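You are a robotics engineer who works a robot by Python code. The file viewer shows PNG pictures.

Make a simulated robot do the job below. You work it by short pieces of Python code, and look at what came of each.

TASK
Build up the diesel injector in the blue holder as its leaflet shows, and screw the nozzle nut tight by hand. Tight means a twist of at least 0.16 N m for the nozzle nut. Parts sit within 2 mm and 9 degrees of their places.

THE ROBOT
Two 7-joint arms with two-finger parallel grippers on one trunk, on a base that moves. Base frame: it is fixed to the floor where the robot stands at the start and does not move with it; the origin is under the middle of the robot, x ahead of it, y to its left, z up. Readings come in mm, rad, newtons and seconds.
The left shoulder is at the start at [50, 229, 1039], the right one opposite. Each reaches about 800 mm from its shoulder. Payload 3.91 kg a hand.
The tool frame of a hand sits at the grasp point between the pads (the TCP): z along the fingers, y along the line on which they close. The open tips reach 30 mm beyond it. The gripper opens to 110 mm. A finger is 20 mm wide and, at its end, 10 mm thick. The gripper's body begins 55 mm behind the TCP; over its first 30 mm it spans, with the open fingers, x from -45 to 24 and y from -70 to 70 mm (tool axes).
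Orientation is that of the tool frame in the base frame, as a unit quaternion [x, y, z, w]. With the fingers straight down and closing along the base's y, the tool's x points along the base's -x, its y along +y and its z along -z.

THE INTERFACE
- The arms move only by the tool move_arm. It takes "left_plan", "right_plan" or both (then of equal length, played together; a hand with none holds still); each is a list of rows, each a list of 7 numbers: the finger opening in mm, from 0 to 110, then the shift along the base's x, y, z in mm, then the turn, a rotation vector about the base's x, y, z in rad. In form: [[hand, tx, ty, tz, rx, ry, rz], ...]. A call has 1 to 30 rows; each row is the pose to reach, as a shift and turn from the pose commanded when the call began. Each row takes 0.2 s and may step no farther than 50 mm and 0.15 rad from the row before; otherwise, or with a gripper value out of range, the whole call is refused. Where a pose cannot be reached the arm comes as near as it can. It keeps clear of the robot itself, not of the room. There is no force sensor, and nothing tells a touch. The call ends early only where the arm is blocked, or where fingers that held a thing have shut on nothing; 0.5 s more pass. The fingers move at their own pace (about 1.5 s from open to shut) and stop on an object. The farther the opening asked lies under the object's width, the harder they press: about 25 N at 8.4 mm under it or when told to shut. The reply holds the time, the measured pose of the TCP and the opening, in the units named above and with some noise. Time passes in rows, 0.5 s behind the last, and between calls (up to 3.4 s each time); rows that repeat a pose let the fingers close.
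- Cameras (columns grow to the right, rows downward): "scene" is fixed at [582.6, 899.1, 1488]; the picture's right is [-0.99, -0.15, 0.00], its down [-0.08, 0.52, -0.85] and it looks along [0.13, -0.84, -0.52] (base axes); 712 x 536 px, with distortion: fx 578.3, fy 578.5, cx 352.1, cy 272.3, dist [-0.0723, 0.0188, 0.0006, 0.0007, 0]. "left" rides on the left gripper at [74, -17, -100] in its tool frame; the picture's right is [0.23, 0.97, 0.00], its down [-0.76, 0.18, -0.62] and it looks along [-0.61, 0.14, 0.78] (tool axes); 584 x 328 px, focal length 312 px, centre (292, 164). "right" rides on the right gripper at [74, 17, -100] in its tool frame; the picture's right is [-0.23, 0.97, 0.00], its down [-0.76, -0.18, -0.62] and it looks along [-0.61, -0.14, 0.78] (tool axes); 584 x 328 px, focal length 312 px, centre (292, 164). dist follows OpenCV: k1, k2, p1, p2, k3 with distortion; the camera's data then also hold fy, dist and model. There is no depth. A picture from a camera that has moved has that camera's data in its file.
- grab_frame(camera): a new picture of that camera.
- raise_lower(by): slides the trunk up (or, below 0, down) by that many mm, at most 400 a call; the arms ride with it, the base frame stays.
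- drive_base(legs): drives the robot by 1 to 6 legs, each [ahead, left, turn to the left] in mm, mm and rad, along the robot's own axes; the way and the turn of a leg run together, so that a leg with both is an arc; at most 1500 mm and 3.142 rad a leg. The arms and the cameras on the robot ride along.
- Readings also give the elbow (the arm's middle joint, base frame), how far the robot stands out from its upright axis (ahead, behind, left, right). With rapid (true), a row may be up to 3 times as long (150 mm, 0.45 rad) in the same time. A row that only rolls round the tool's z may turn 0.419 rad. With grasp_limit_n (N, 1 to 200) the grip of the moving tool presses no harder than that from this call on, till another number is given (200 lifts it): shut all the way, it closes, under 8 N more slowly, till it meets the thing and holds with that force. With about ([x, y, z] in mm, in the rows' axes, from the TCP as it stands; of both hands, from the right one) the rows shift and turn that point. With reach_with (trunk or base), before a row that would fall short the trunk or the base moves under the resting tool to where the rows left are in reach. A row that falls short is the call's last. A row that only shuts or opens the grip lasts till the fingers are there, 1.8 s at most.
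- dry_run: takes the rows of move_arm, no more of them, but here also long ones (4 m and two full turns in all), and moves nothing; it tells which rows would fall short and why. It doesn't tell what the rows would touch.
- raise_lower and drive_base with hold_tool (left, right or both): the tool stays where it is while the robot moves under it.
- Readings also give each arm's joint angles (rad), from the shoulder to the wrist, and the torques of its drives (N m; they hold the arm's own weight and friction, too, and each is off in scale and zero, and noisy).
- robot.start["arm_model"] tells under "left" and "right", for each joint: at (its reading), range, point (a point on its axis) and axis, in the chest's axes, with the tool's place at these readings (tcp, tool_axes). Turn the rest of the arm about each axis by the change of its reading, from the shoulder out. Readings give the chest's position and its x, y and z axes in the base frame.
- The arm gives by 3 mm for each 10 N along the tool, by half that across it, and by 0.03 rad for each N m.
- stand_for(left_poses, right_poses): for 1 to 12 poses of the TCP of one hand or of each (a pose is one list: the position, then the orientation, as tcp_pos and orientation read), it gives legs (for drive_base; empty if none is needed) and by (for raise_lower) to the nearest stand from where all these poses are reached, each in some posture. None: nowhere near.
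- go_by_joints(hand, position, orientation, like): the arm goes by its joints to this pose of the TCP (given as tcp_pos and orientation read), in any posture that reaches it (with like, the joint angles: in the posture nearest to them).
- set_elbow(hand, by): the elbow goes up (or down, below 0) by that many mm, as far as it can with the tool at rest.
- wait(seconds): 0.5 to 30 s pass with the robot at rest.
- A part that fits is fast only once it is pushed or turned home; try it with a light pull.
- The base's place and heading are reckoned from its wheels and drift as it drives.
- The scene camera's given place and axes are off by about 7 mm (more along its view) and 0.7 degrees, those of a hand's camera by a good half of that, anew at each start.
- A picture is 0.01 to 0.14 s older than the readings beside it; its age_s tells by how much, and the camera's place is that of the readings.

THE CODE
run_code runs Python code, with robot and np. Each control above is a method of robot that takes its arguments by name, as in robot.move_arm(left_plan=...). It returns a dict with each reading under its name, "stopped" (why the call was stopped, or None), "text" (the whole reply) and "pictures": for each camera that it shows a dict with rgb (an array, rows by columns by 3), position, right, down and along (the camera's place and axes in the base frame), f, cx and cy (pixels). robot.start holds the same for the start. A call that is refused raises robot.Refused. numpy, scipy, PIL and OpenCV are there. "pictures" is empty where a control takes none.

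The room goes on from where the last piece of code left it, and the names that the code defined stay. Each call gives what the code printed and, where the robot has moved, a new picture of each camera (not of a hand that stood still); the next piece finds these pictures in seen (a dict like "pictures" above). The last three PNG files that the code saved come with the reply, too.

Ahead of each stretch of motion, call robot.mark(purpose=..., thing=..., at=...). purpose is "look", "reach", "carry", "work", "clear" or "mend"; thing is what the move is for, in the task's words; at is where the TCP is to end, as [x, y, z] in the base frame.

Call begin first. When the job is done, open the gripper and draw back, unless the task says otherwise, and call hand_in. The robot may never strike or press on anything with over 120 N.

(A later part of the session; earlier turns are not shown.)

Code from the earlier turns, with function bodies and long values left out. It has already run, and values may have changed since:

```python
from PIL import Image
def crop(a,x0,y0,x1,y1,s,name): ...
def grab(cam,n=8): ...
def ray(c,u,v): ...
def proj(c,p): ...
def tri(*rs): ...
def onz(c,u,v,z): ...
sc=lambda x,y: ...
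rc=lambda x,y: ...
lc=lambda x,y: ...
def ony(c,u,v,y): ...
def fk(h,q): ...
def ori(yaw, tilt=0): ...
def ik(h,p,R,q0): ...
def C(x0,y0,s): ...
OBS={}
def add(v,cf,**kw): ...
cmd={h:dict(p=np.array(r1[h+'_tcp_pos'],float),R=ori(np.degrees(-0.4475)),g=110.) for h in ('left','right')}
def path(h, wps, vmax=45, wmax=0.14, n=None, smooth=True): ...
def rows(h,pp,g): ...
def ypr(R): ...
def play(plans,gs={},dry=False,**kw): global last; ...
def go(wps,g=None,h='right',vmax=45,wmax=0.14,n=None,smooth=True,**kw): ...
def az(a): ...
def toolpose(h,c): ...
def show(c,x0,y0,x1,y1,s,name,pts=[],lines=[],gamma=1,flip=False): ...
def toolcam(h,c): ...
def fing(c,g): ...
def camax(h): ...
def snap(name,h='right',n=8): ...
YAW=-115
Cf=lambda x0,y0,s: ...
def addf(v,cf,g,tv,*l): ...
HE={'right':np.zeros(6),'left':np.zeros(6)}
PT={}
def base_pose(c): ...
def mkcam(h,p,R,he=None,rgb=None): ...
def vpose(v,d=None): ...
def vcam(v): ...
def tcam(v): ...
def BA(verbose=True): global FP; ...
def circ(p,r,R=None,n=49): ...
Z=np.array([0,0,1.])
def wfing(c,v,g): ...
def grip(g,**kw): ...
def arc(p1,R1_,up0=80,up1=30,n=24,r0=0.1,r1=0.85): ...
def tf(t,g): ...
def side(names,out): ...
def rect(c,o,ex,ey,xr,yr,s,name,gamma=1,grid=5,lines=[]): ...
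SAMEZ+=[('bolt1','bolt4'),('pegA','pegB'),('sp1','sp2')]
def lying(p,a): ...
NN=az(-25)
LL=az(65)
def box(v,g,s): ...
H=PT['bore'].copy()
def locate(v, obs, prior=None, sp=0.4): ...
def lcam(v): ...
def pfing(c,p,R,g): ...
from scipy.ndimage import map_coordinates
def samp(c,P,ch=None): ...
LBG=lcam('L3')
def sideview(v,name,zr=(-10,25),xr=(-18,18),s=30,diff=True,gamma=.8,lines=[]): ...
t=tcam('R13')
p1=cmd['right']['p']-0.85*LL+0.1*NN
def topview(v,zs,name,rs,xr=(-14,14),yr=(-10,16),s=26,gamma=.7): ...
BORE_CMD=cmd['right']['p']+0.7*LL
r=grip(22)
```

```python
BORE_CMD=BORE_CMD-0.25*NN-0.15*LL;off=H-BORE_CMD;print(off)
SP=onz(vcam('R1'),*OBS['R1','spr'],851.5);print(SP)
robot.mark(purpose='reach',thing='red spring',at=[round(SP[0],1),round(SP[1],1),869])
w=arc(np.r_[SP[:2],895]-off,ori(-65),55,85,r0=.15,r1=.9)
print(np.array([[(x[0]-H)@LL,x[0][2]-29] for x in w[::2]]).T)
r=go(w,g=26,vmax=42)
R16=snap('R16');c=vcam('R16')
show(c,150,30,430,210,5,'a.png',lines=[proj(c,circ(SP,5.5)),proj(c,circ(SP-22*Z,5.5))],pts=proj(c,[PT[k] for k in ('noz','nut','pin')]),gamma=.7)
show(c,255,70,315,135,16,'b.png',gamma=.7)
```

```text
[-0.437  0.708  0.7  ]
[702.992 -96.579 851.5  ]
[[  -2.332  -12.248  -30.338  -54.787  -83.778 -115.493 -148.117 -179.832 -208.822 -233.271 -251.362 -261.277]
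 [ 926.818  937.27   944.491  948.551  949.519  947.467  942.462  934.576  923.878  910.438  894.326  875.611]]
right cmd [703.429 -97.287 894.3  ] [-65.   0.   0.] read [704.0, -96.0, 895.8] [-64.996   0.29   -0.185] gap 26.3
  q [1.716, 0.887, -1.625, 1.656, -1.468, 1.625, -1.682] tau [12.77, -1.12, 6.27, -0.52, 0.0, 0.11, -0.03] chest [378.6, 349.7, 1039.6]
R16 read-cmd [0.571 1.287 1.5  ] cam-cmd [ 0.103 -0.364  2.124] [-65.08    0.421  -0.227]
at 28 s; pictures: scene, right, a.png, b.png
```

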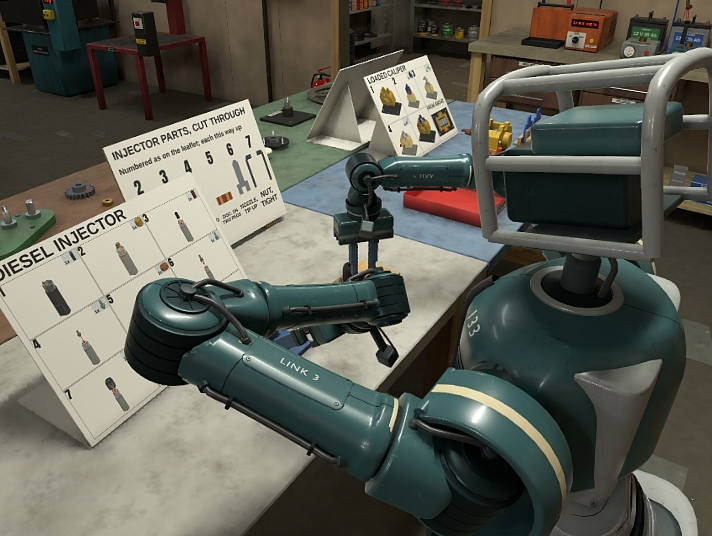

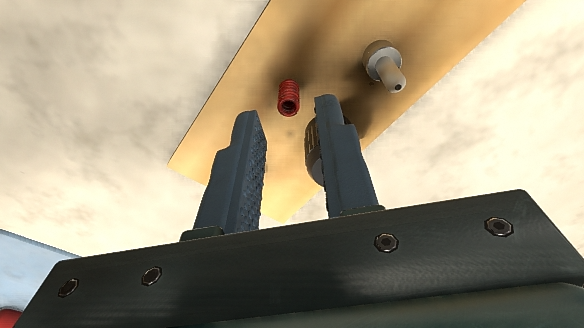

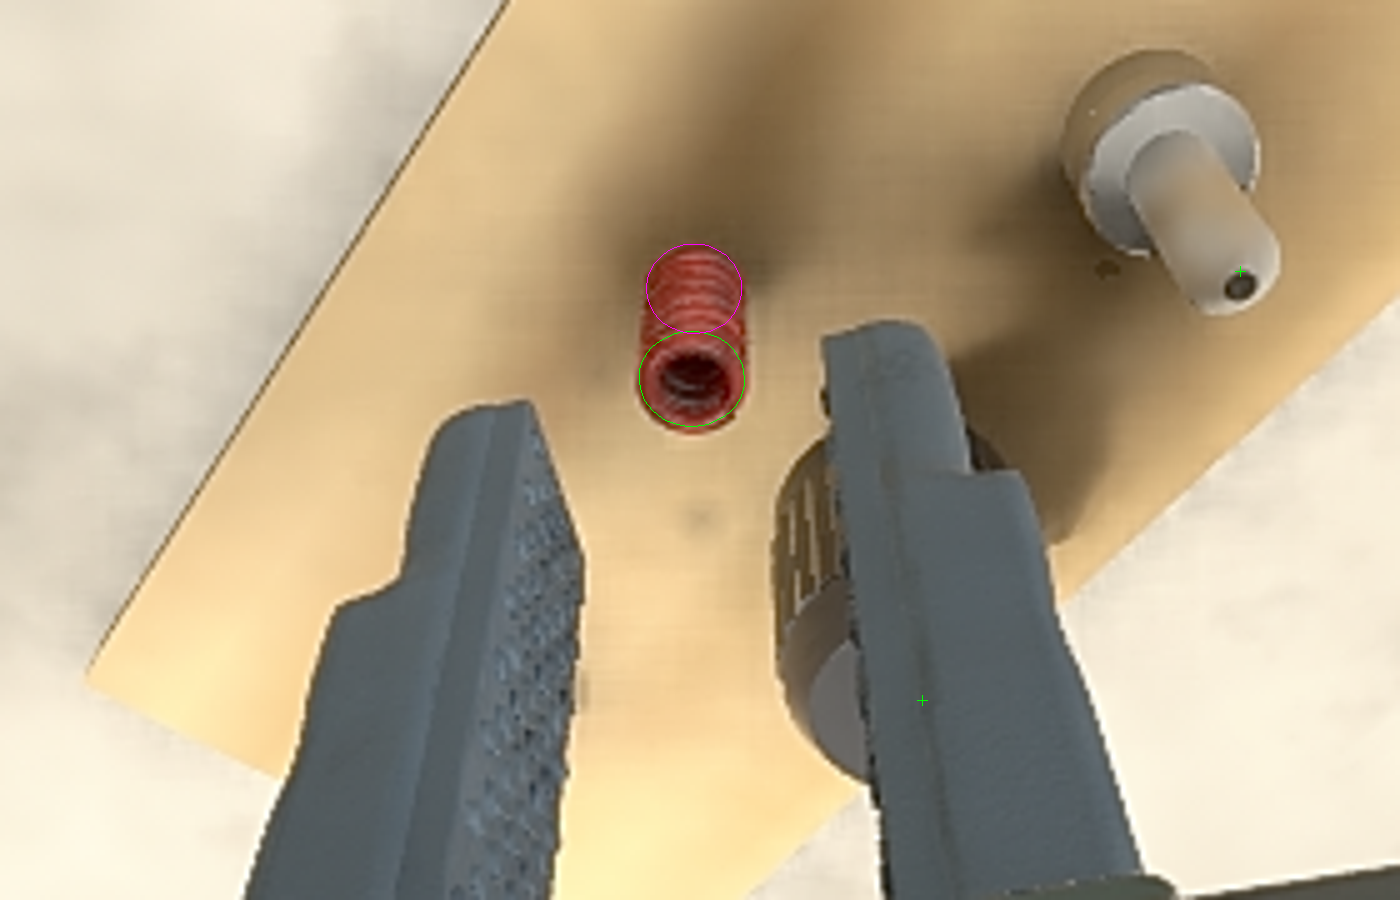

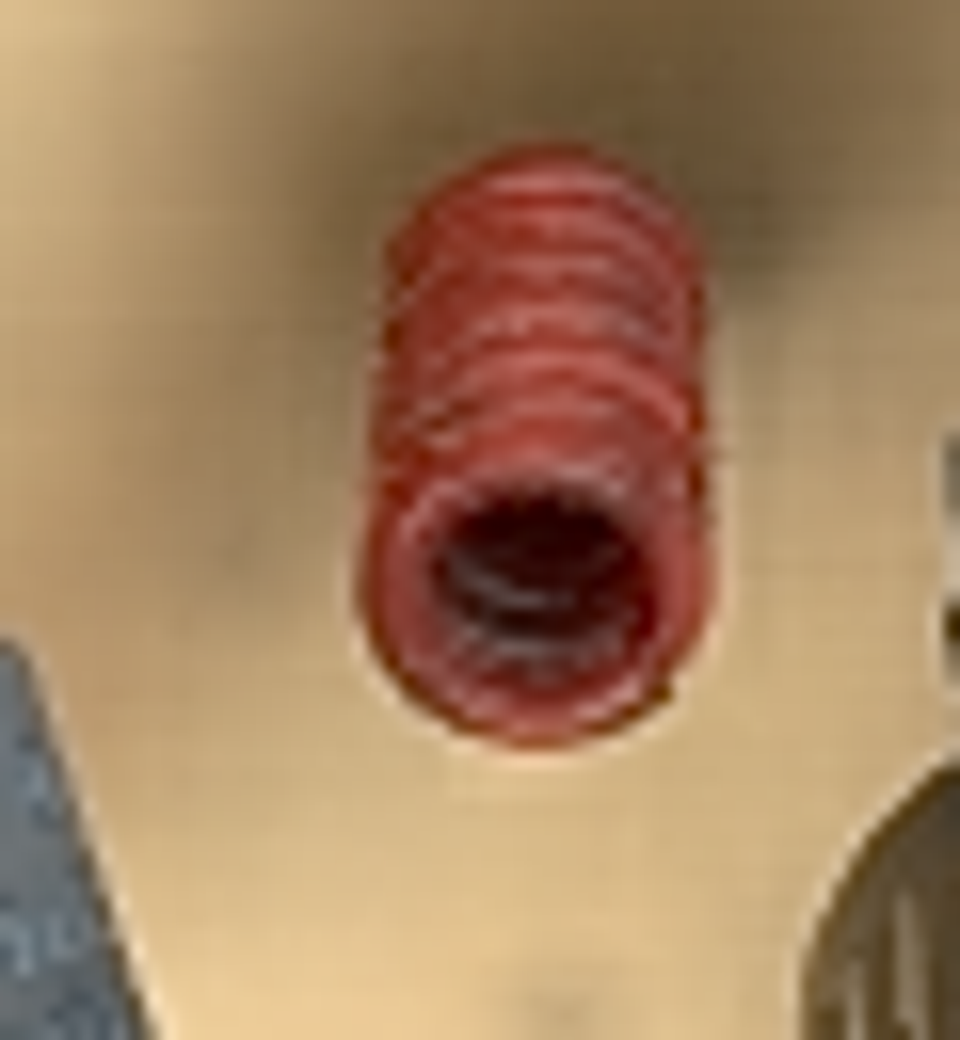

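```python
add('R16',C(150,30,5),noz=(1240,286),b2=(82,683),knot=(697,520))
add('R16',C(255,70,16),spr=(540,588))
add('R1',C(190,90,14),knot=(680,388))
SAMEZ+=[('b2','b1'),('knot','b1')]
BA(False);print({k:PT[k] for k in ('spr','noz','b2','knot','bore','pin')},HE)
H=PT['bore'].copy();LP=vpose('L3');LBG=lcam('L3')
p,R=vpose('R16');off=p-cmd['right']['p'];print(off,ypr(R),R.inv().apply(PT['spr']-p))
ZB=829.5
tgt=np.r_[PT['spr'][:2],ZB+9+30];tgt[:2]-=R.apply([0,0,24])[:2]
robot.mark(purpose='reach',thing='red spring',at=tgt.round(1).tolist())
r=go([(tgt-off,ori(-65))],g=20,vmax=12)
R17=snap('R17')
topview('R17',[39,17],'a.png',[(5.8,),(5.8,3.6)],gamma=.6,yr=(-14,14),s=24)
```

```text
{'spr': array([703.294, -96.978, 850.2  ]), 'noz': array([746.867, -67.974, 868.114]), 'b2': array([ 631.622, -170.5  ,  829.569]), 'knot': array([ 709.618, -126.513,  829.576]), 'bore': array([834.781, 131.195, 919.522]), 'pin': array([731.737, -18.631, 847.681])} {'right': array([ 1.231,  1.437, -1.387, -0.002, -0.002, -0.002]), 'left': array([ 2.352,  0.504,  1.259,  0.005,  0.   , -0.003])}
[0.315 0.999 1.56 ] [-65.011   0.355  -0.213] [-0.719 -0.53  45.659]
right cmd [703.122 -98.075 866.94 ] [-65.   0.   0.] read [703.0, -97.5, 868.1] [-64.934   0.255  -0.026] gap 20.7
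  q [1.684, 0.892, -1.672, 1.67, -1.496, 1.552, -1.681] tau [12.16, -1.19, 6.45, -0.27, -0.04, -0.01, -0.01] chest [378.5, 349.6, 1039.6]
R17 read-cmd [-0.122  0.575  1.16 ] cam-cmd [-0.611  0.916  0.278] [-65.016   0.289   0.025]
at 29 s; pictures: scene, right, a.png
```

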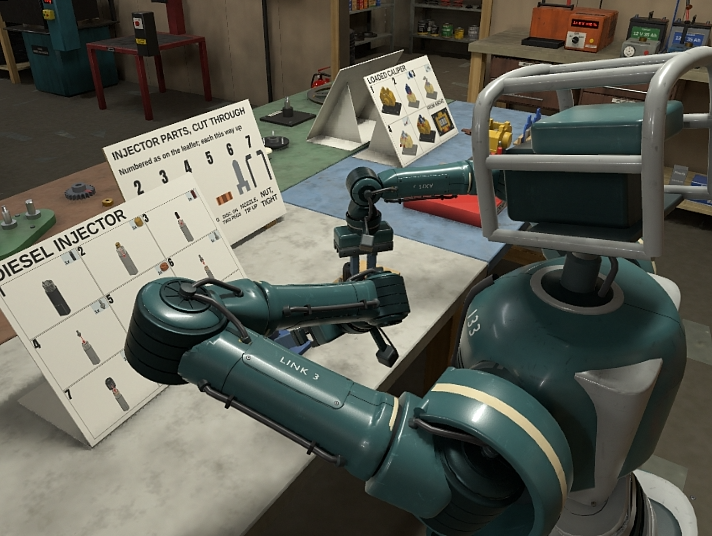

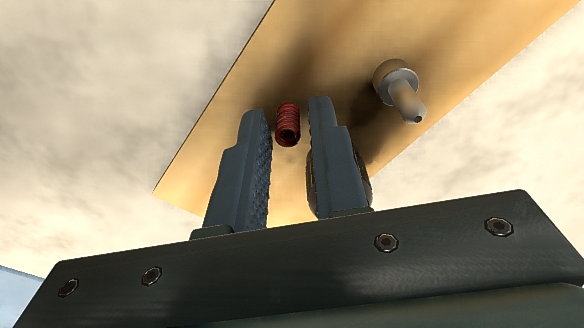

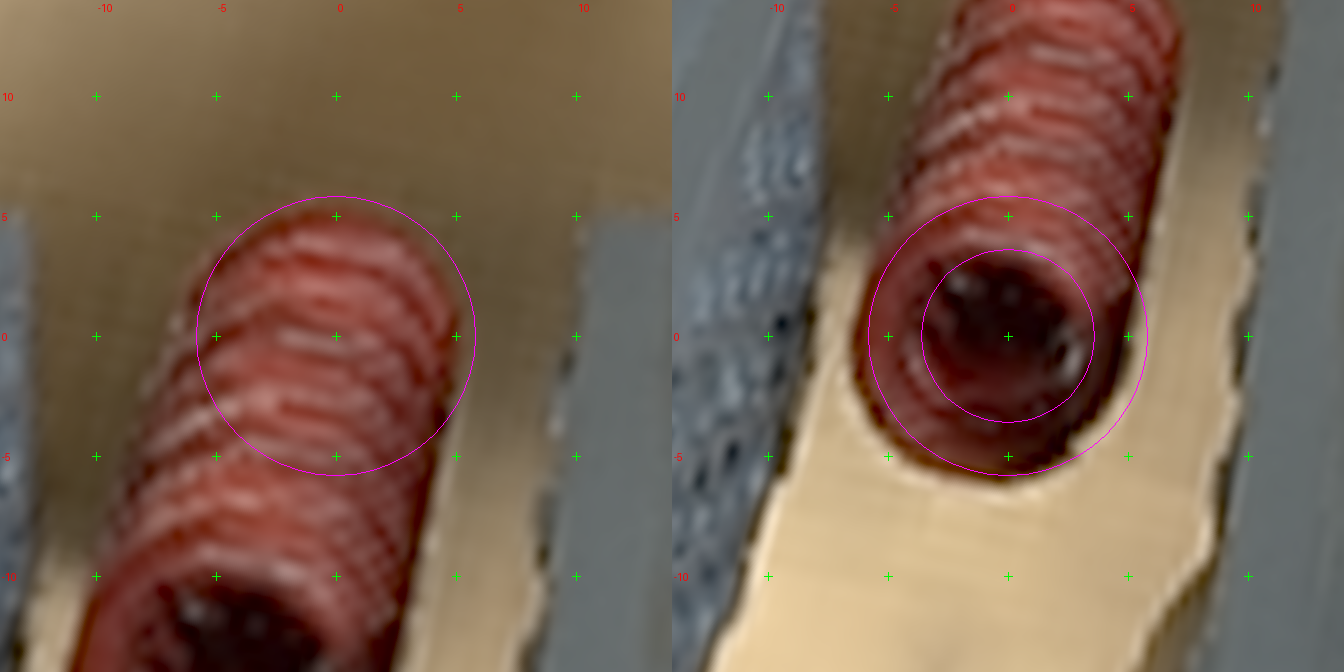

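```python
Rc=cmd['right']['R']
r=play({'right':[(cmd['right']['p']+Rc.apply([0,-0.6,0]),Rc)]*2},{'right':[15,9.2]})
R18=snap('R18')
robot.mark(purpose='carry',thing='red spring',at=(H+31*Z).round(1).tolist())
r=go([(cmd['right']['p']+4*Z,Rc)],n=2)
R19=snap('R19')
for v in ('R18','R19'):
    t=tcam(v);show(t,265,95,315,155,14,f'/tmp/w/{v}.bmp',lines=[proj(t,circ([0,0,17],5.8)),proj(t,circ([0,0,38.5],5.8))],gamma=.6)
side(['/tmp/w/R18.bmp','/tmp/w/R19.bmp'],'a.png')
```

```text
right cmd [702.579 -98.329 866.94 ] [-65.   0.   0.] read [704.0, -97.3, 867.9] [-64.934   0.255  -0.026] gap 11.1
  q [1.684, 0.894, -1.672, 1.67, -1.497, 1.552, -1.682] tau [11.8, -1.02, 6.03, -0.37, 0.01, 0.06, -0.03] chest [378.4, 349.6, 1039.6]
R18 read-cmd [1.421 1.029 0.96 ] cam-cmd [0.024 1.117 2.3  ] [-65.004   0.29   -0.053]
right cmd [702.579 -98.329 870.94 ] [-65.   0.   0.] read [703.8, -97.3, 871.0] [-64.934   0.255  -0.026] gap 11.1
  q [1.689, 0.894, -1.669, 1.667, -1.492, 1.559, -1.686] tau [12.77, -0.32, 6.54, -0.16, 0.06, 0.1, -0.03] chest [378.5, 349.6, 1039.6]
R19 read-cmd [1.221 1.029 0.06 ] cam-cmd [1.381 0.636 0.71 ] [-64.987   0.265   0.021]
at 31 s; pictures: scene, right, a.png
```

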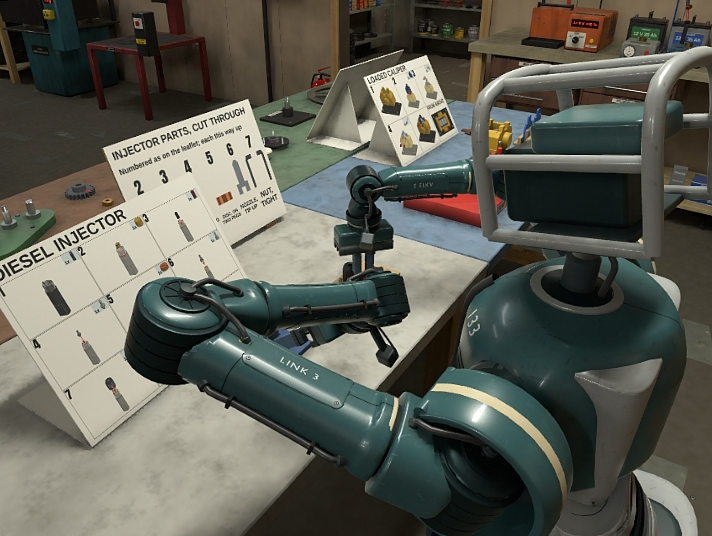

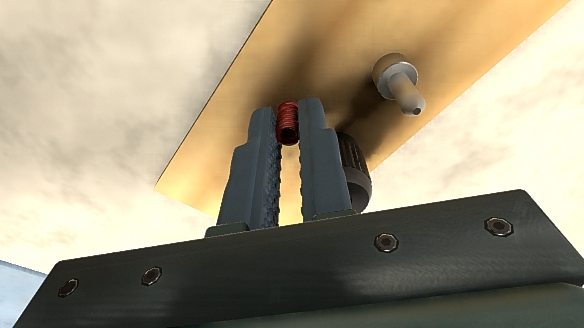

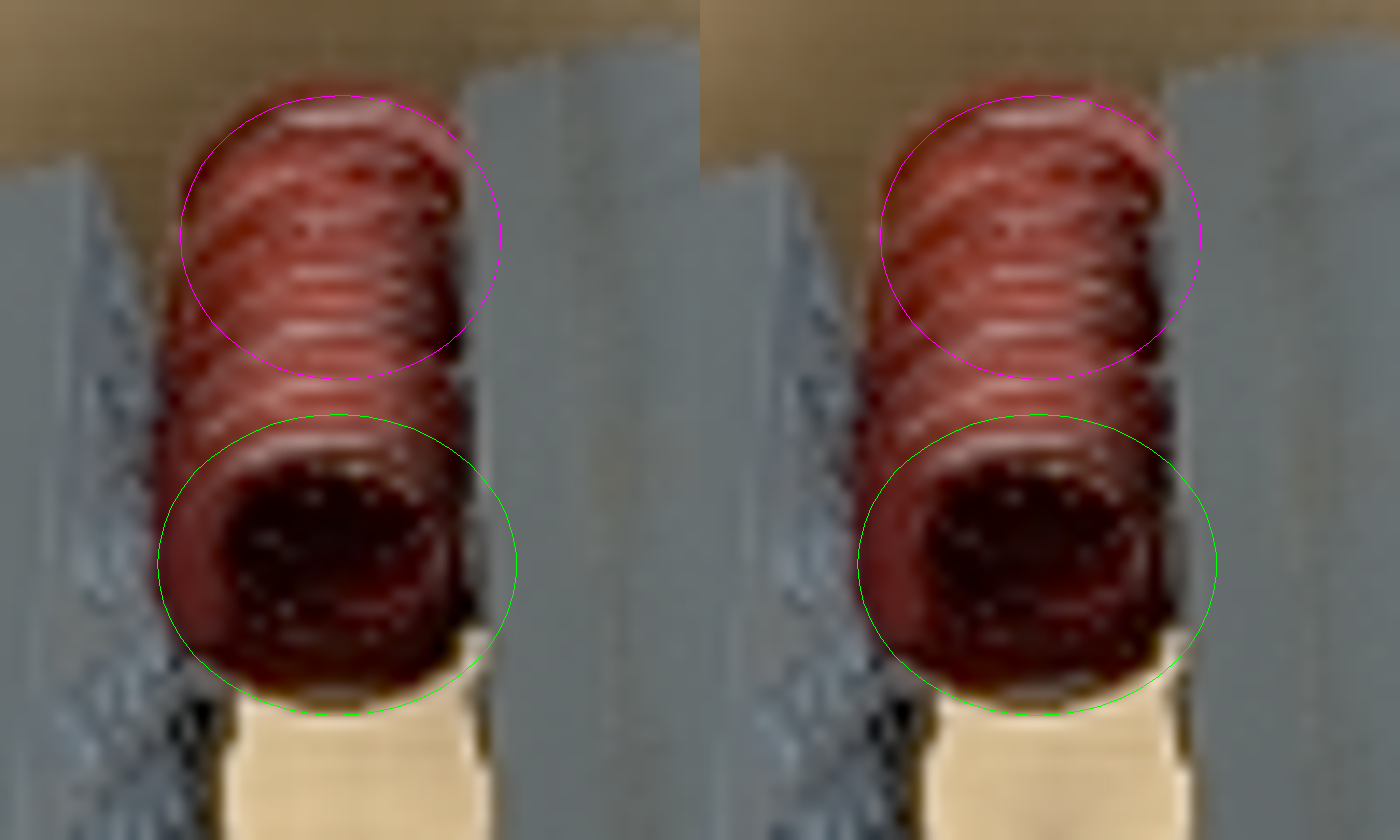

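```python
w=arc(BORE_CMD+48*Z-0.4*LL,ori(YAW),110,45,r0=.15,r1=.85)
print(np.array([[(x[0]-H)@LL,x[0][2]-38] for x in w[::2]]).T)
r=go(w,vmax=30);print(r['time_s'])
R20=snap('R20');L20=snap('L20','left')
sideview('L20','a.png',xr=(-14,14),zr=(-6,24),s=26)
topview('R20',[48,38.5],'b.png',[(6.3,10.5),(5.8,)],gamma=.6)
```

```text
[[-262.558 -252.587 -234.396 -209.811 -180.66  -148.768 -115.964  -84.072  -54.921  -30.336  -12.145   -2.174]
 [ 846.278  870.485  891.41   909.066  923.463  934.613  942.528  947.22   948.7    946.981  942.073  933.988]]
right cmd [835.014 130.157 966.758] [-115.    0.    0.] read [836.2, 131.8, 967.2] [-114.908    0.       0.   ] gap 11.1
  q [1.854, 0.14, -1.618, 1.21, -1.307, 1.66, -0.508] tau [14.37, 1.83, 5.35, -1.15, -0.1, -0.03, -0.08] chest [378.5, 349.6, 1039.1]
33.9
R20 read-cmd [1.186 1.643 0.442] cam-cmd [-1.244  0.609  1.354] [-114.816   -0.001   -0.037]
L20 read-cmd [-1.537  1.    -0.9  ] cam-cmd [-2.216  0.405 -1.183] [-38.108 -49.827   0.006]
at 34 s; pictures: scene, right, a.png, b.png
```

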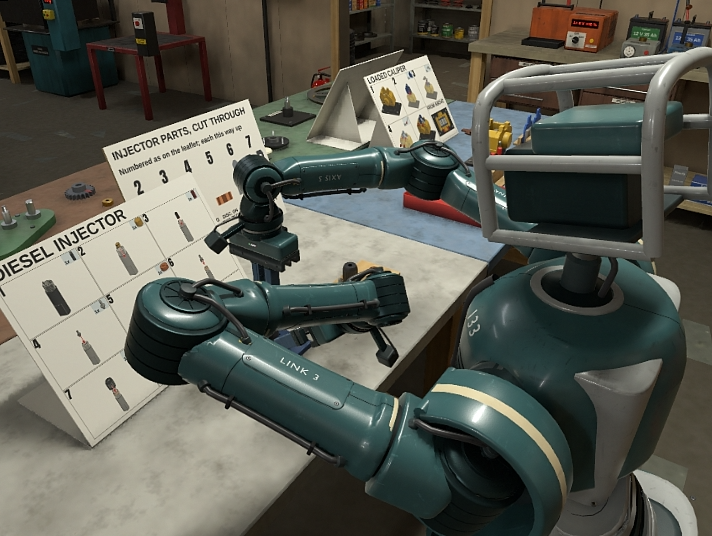

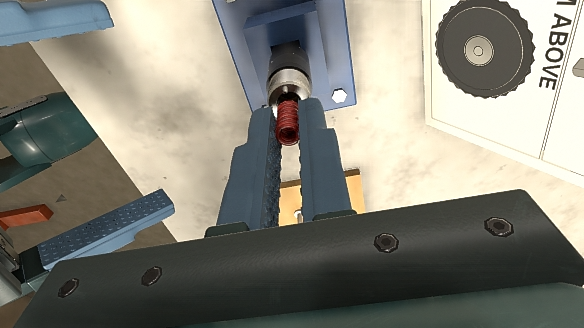

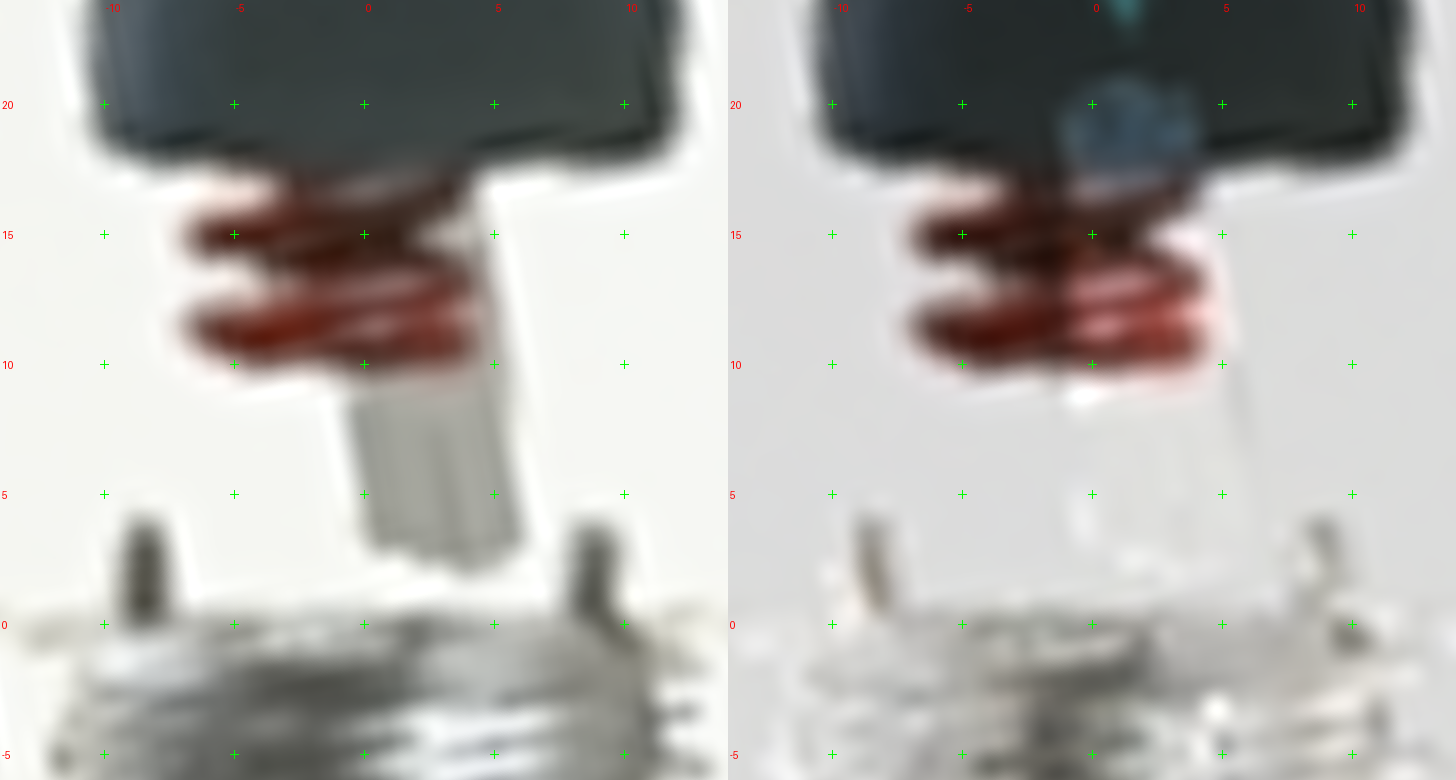

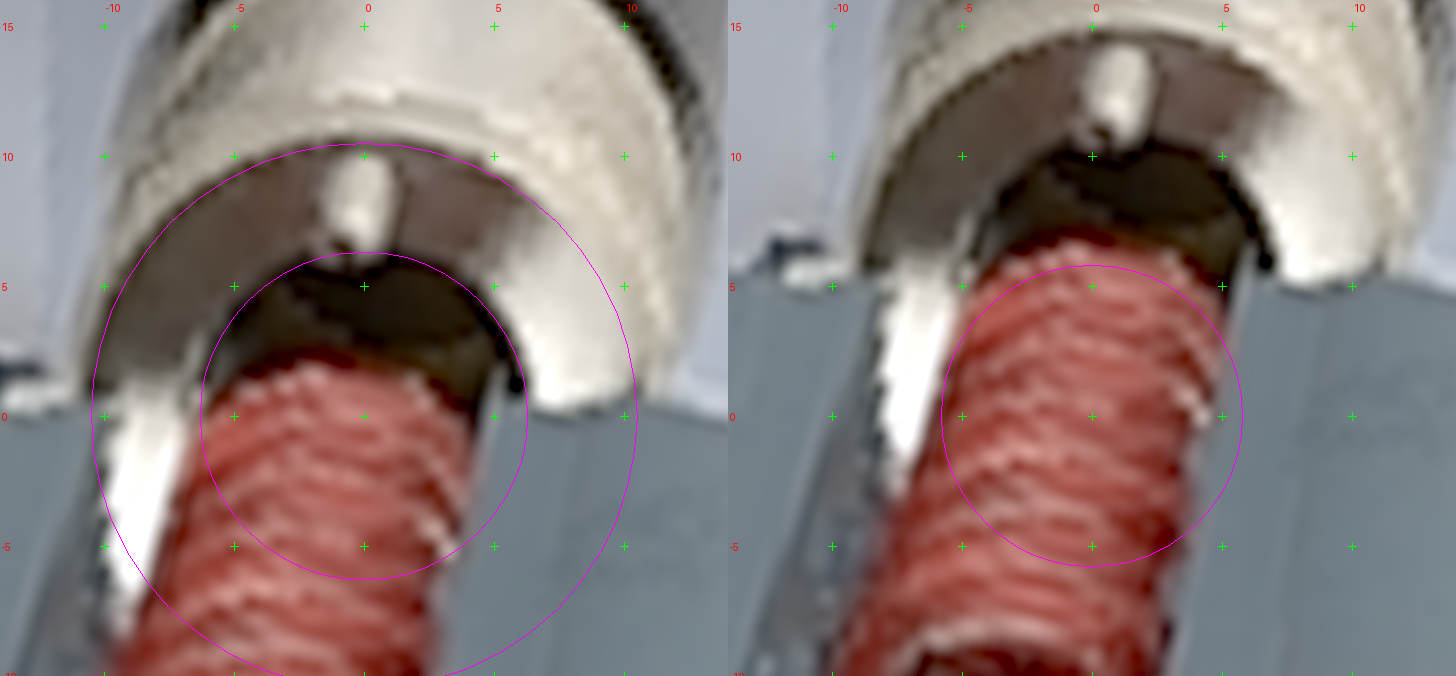

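```python
R21=snap('R21')
for v in ('R19','R21'):
    t=tcam(v);show(t,265,95,315,155,14,f'/tmp/w/{v}.bmp',lines=[proj(t,circ([0,0,17],5.8)),proj(t,circ([0,0,38.5],5.8))],gamma=.6)
side(['/tmp/w/R19.bmp','/tmp/w/R21.bmp'],'a.png')
```

```text
R21 read-cmd [1.186 1.643 0.442] cam-cmd [-1.244  0.609  1.354] [-114.816   -0.001   -0.037]
at 34 s; pictures: a.png
```

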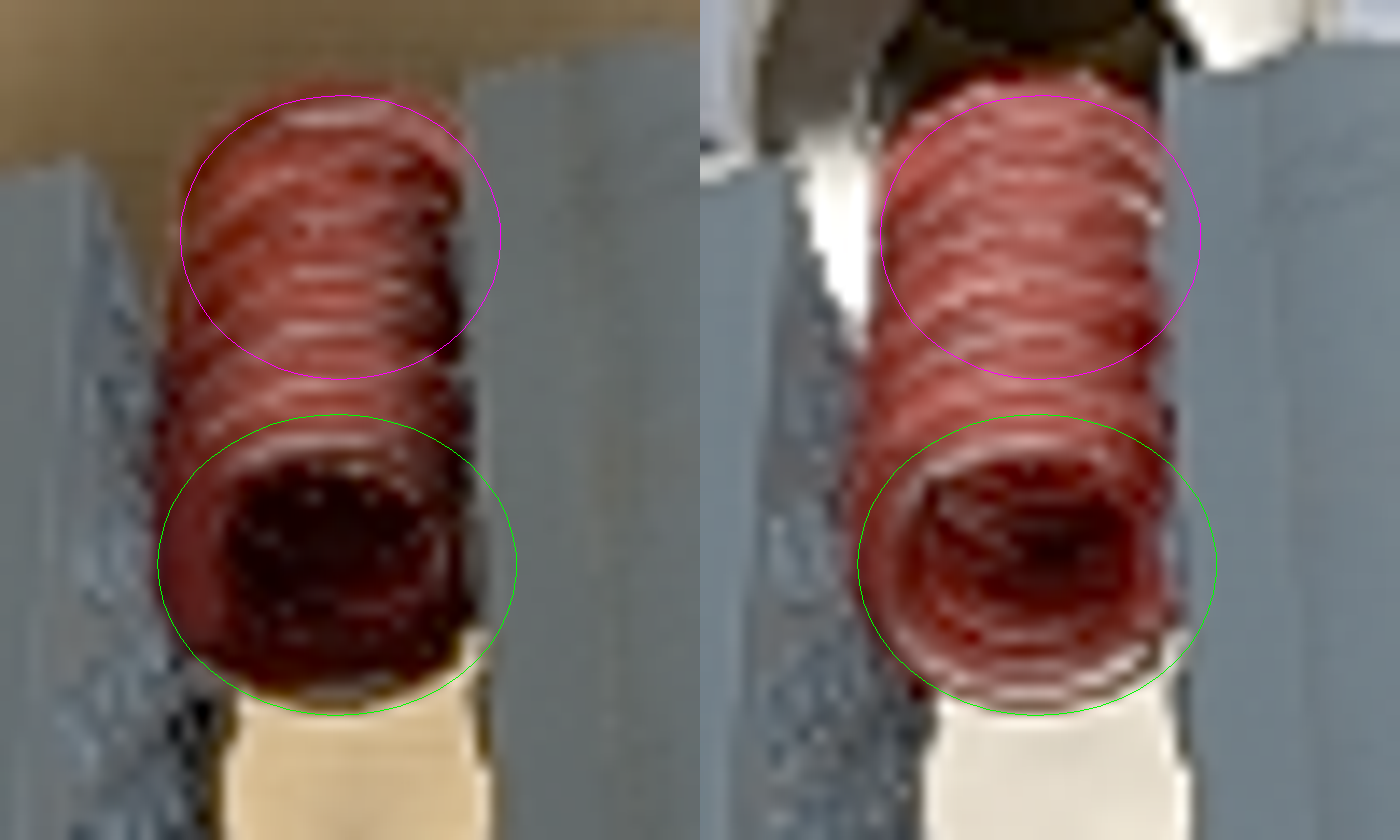

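```python
p1=cmd['right']['p']-1.3*LL-0.15*NN
r=go([(p1-5*Z,ori(YAW)),(p1-17.1*Z,ori(YAW))],vmax=4.5);print(r['time_s'])
R22=snap('R22');L22=snap('L22','left')
topview('R22',[30.9,17],'b.png',[(6.3,10.5),(5.8,)],gamma=.6)
sideview('L22','a.png',xr=(-14,14),zr=(-8,8),s=26,diff=False)
```

```text
right cmd [834.328 129.042 949.658] [-115.    0.    0.] read [834.9, 129.8, 950.8] [-114.908    0.097    0.062] gap 11.1
  q [1.827, 0.154, -1.632, 1.237, -1.325, 1.632, -0.499] tau [14.48, 1.6, 5.77, -1.04, -0.03, -0.01, 0.04] chest [378.5, 349.6, 1039.1]
35.4
R22 read-cmd [0.572 0.758 1.142] cam-cmd [-1.008  1.754  2.092] [-114.919    0.113    0.01 ]
L22 read-cmd [-1.437  1.    -0.9  ] cam-cmd [-2.101  0.432 -1.182] [-38.088 -49.828  -0.002]
at 35 s; pictures: scene, right, b.png, a.png
```

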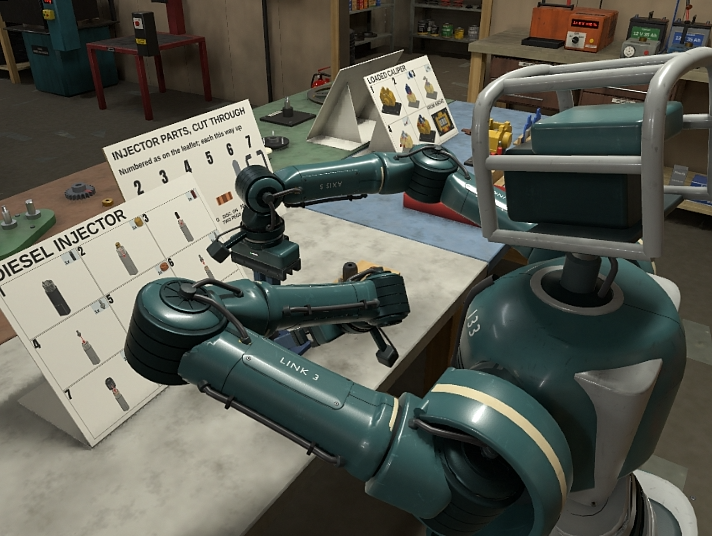

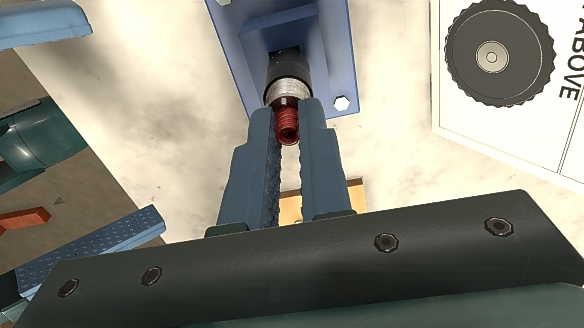

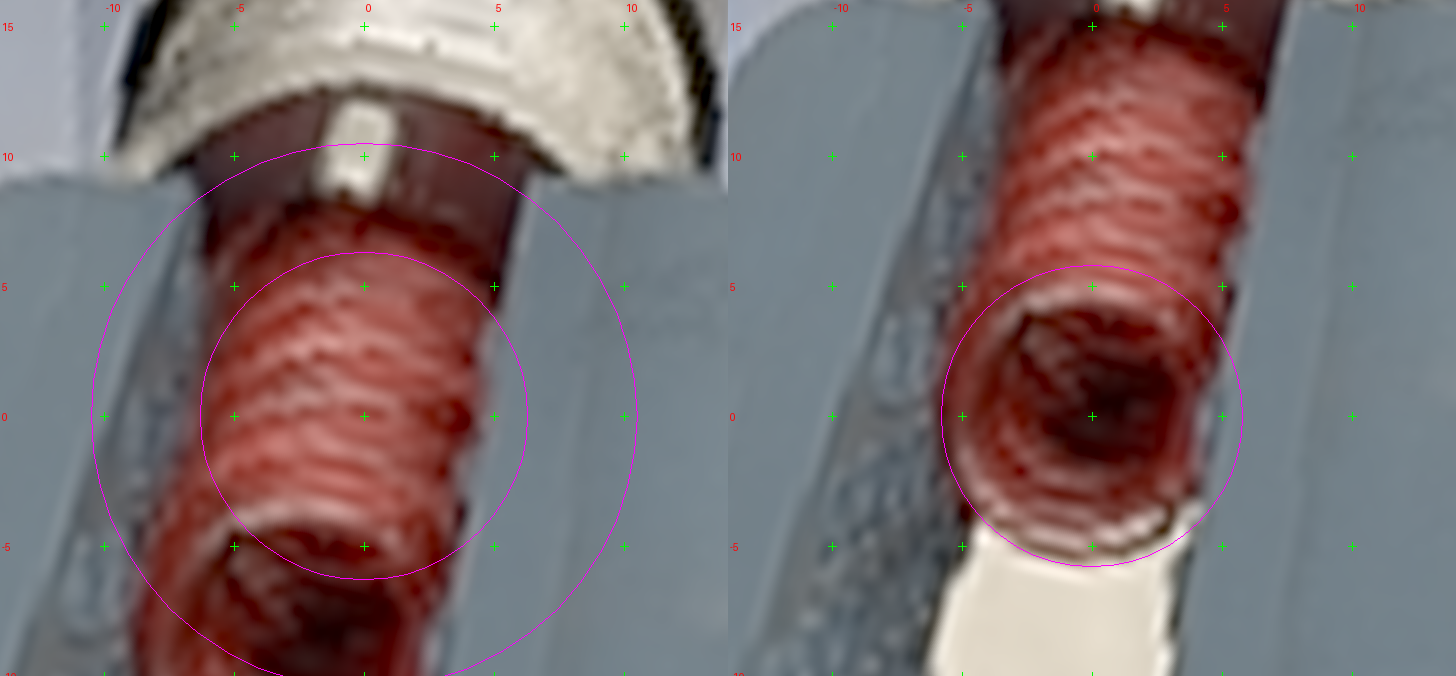

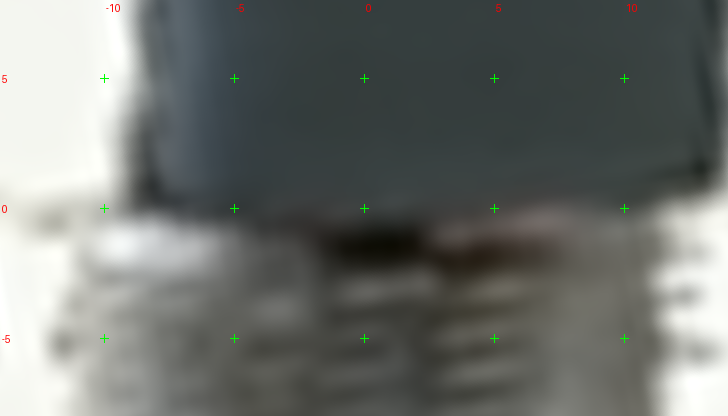

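```python
robot.mark(purpose='clear',thing='red spring',at=(H+31*Z).round(1).tolist())
r=grip(22)
R23=snap('R23')
topview('R23',[31.2],'a.png',[(6.3,10.5)],gamma=.5,yr=(-12,16),s=30)
```

```text
right cmd [834.328 129.042 949.658] [-115.    0.    0.] read [834.9, 129.8, 950.8] [-114.908    0.097    0.062] gap 22.3
  q [1.827, 0.154, -1.632, 1.237, -1.325, 1.632, -0.499] tau [14.89, 1.4, 5.53, -0.64, -0.02, 0.01, -0.02] chest [378.5, 349.6, 1039.1]
R23 read-cmd [0.572 0.758 1.142] cam-cmd [-1.115  1.757  1.994] [-114.922    0.112    0.008]
at 36 s; pictures: scene, right, a.png
```

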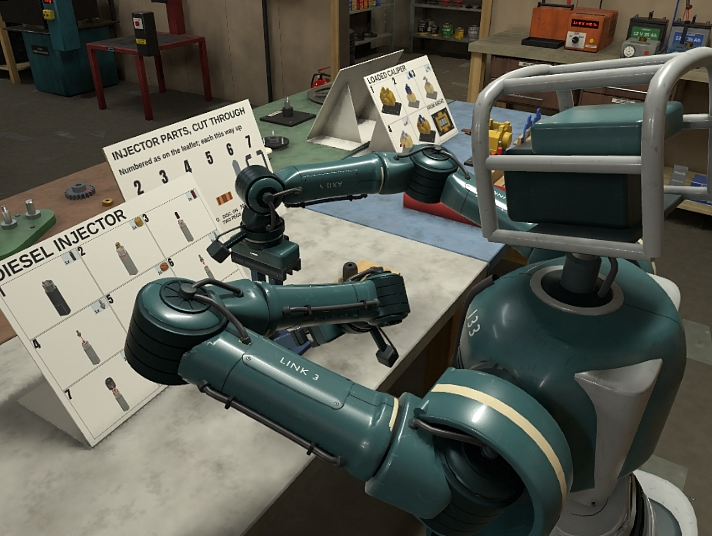

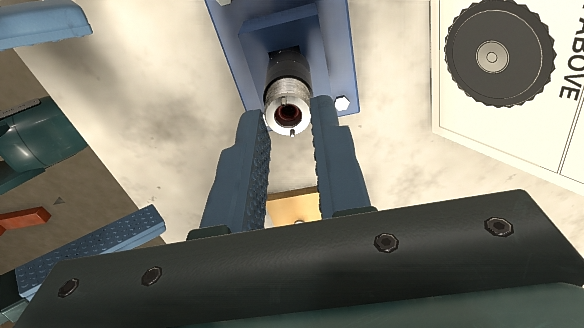

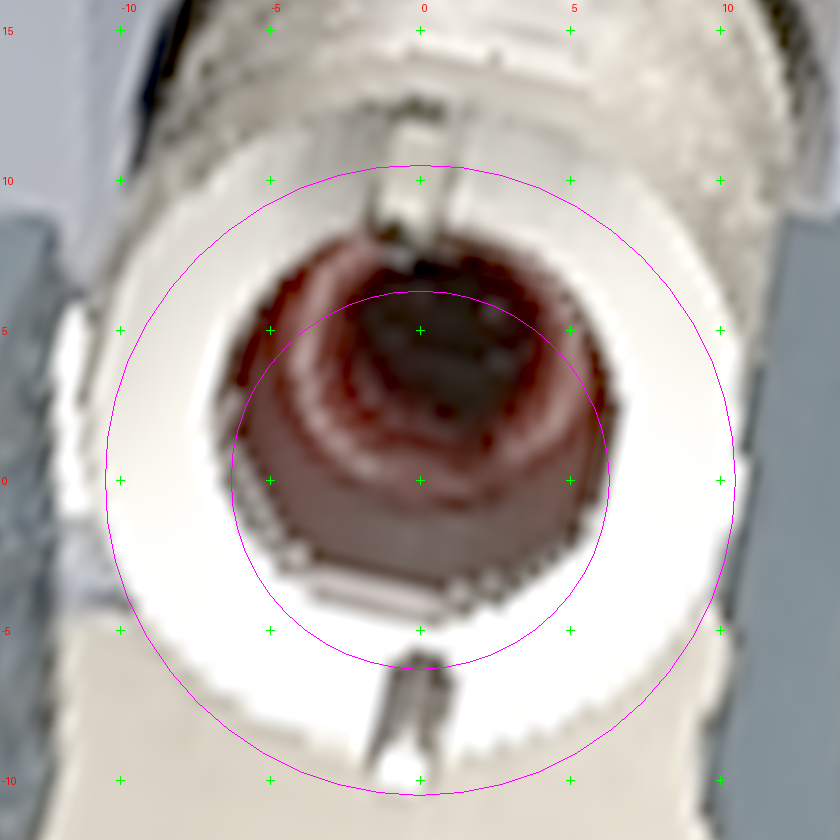

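```python
BORE_CMD=cmd['right']['p']+1.75*LL-31.2*Z;print(BORE_CMD)
off=np.array([0.0,0.8,1.2])
PN=PT['pin'].copy()
robot.mark(purpose='reach',thing='pin',at=[round(PN[0],1),round(PN[1],1),867])
w=arc(np.r_[PN[:2],884]-off,ori(YAW),55,95)
print(np.array([[(x[0]-H)@LL,x[0][2]-29] for x in w[::2]]).T)
r=go(w,g=16,vmax=40)
R24=snap('R24');L24=snap('L24','left');c=vcam('R24')
topview('R24',[884-832.5,884-847.6],'a.png',[(5.9,),(2.5,)],gamma=.7,yr=(-14,14),s=24)
cl=lcam('L24');show(cl,20,0,140,60,10,'b.png',lines=pfing(cl,np.r_[PN[:2],884],ori(YAW),R24['gap'])+[proj(cl,circ(PN,2.5))],gamma=.7,flip=True)
show(c,200,0,500,220,5,'c.png',pts=proj(c,[PT[k] for k in ('noz','b1','b4','pin')]),gamma=.7)
```

```text
[835.068 130.629 918.458]
[[  -3.043   -9.787  -22.091  -38.719  -58.437  -80.007 -102.196 -123.766 -143.484 -160.112 -172.416 -179.16 ]
 [ 927.108  937.473  944.499  948.233  948.723  946.016  940.161  931.204  919.194  904.178  886.204  865.319]]
right cmd [731.737 -19.431 882.8  ] [-115.    0.    0.] read [730.7, -17.9, 883.9] [-114.908    0.097    0.062] gap 16.2
  q [1.745, 0.716, -1.702, 1.707, -1.443, 1.536, -0.602] tau [12.73, -0.24, 5.97, -0.61, -0.04, 0.11, -0.04] chest [378.6, 350.1, 1039.9]
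R24 read-cmd [-1.037  1.531  1.1  ] cam-cmd [-2.493  1.861  0.811] [-115.02     0.195    0.117]
L24 read-cmd [-1.437  1.1   -0.9  ] cam-cmd [-2.097  0.437 -1.168] [-38.084 -49.835  -0.003]
at 38 s; pictures: scene, right, a.png, b.png, c.png
```

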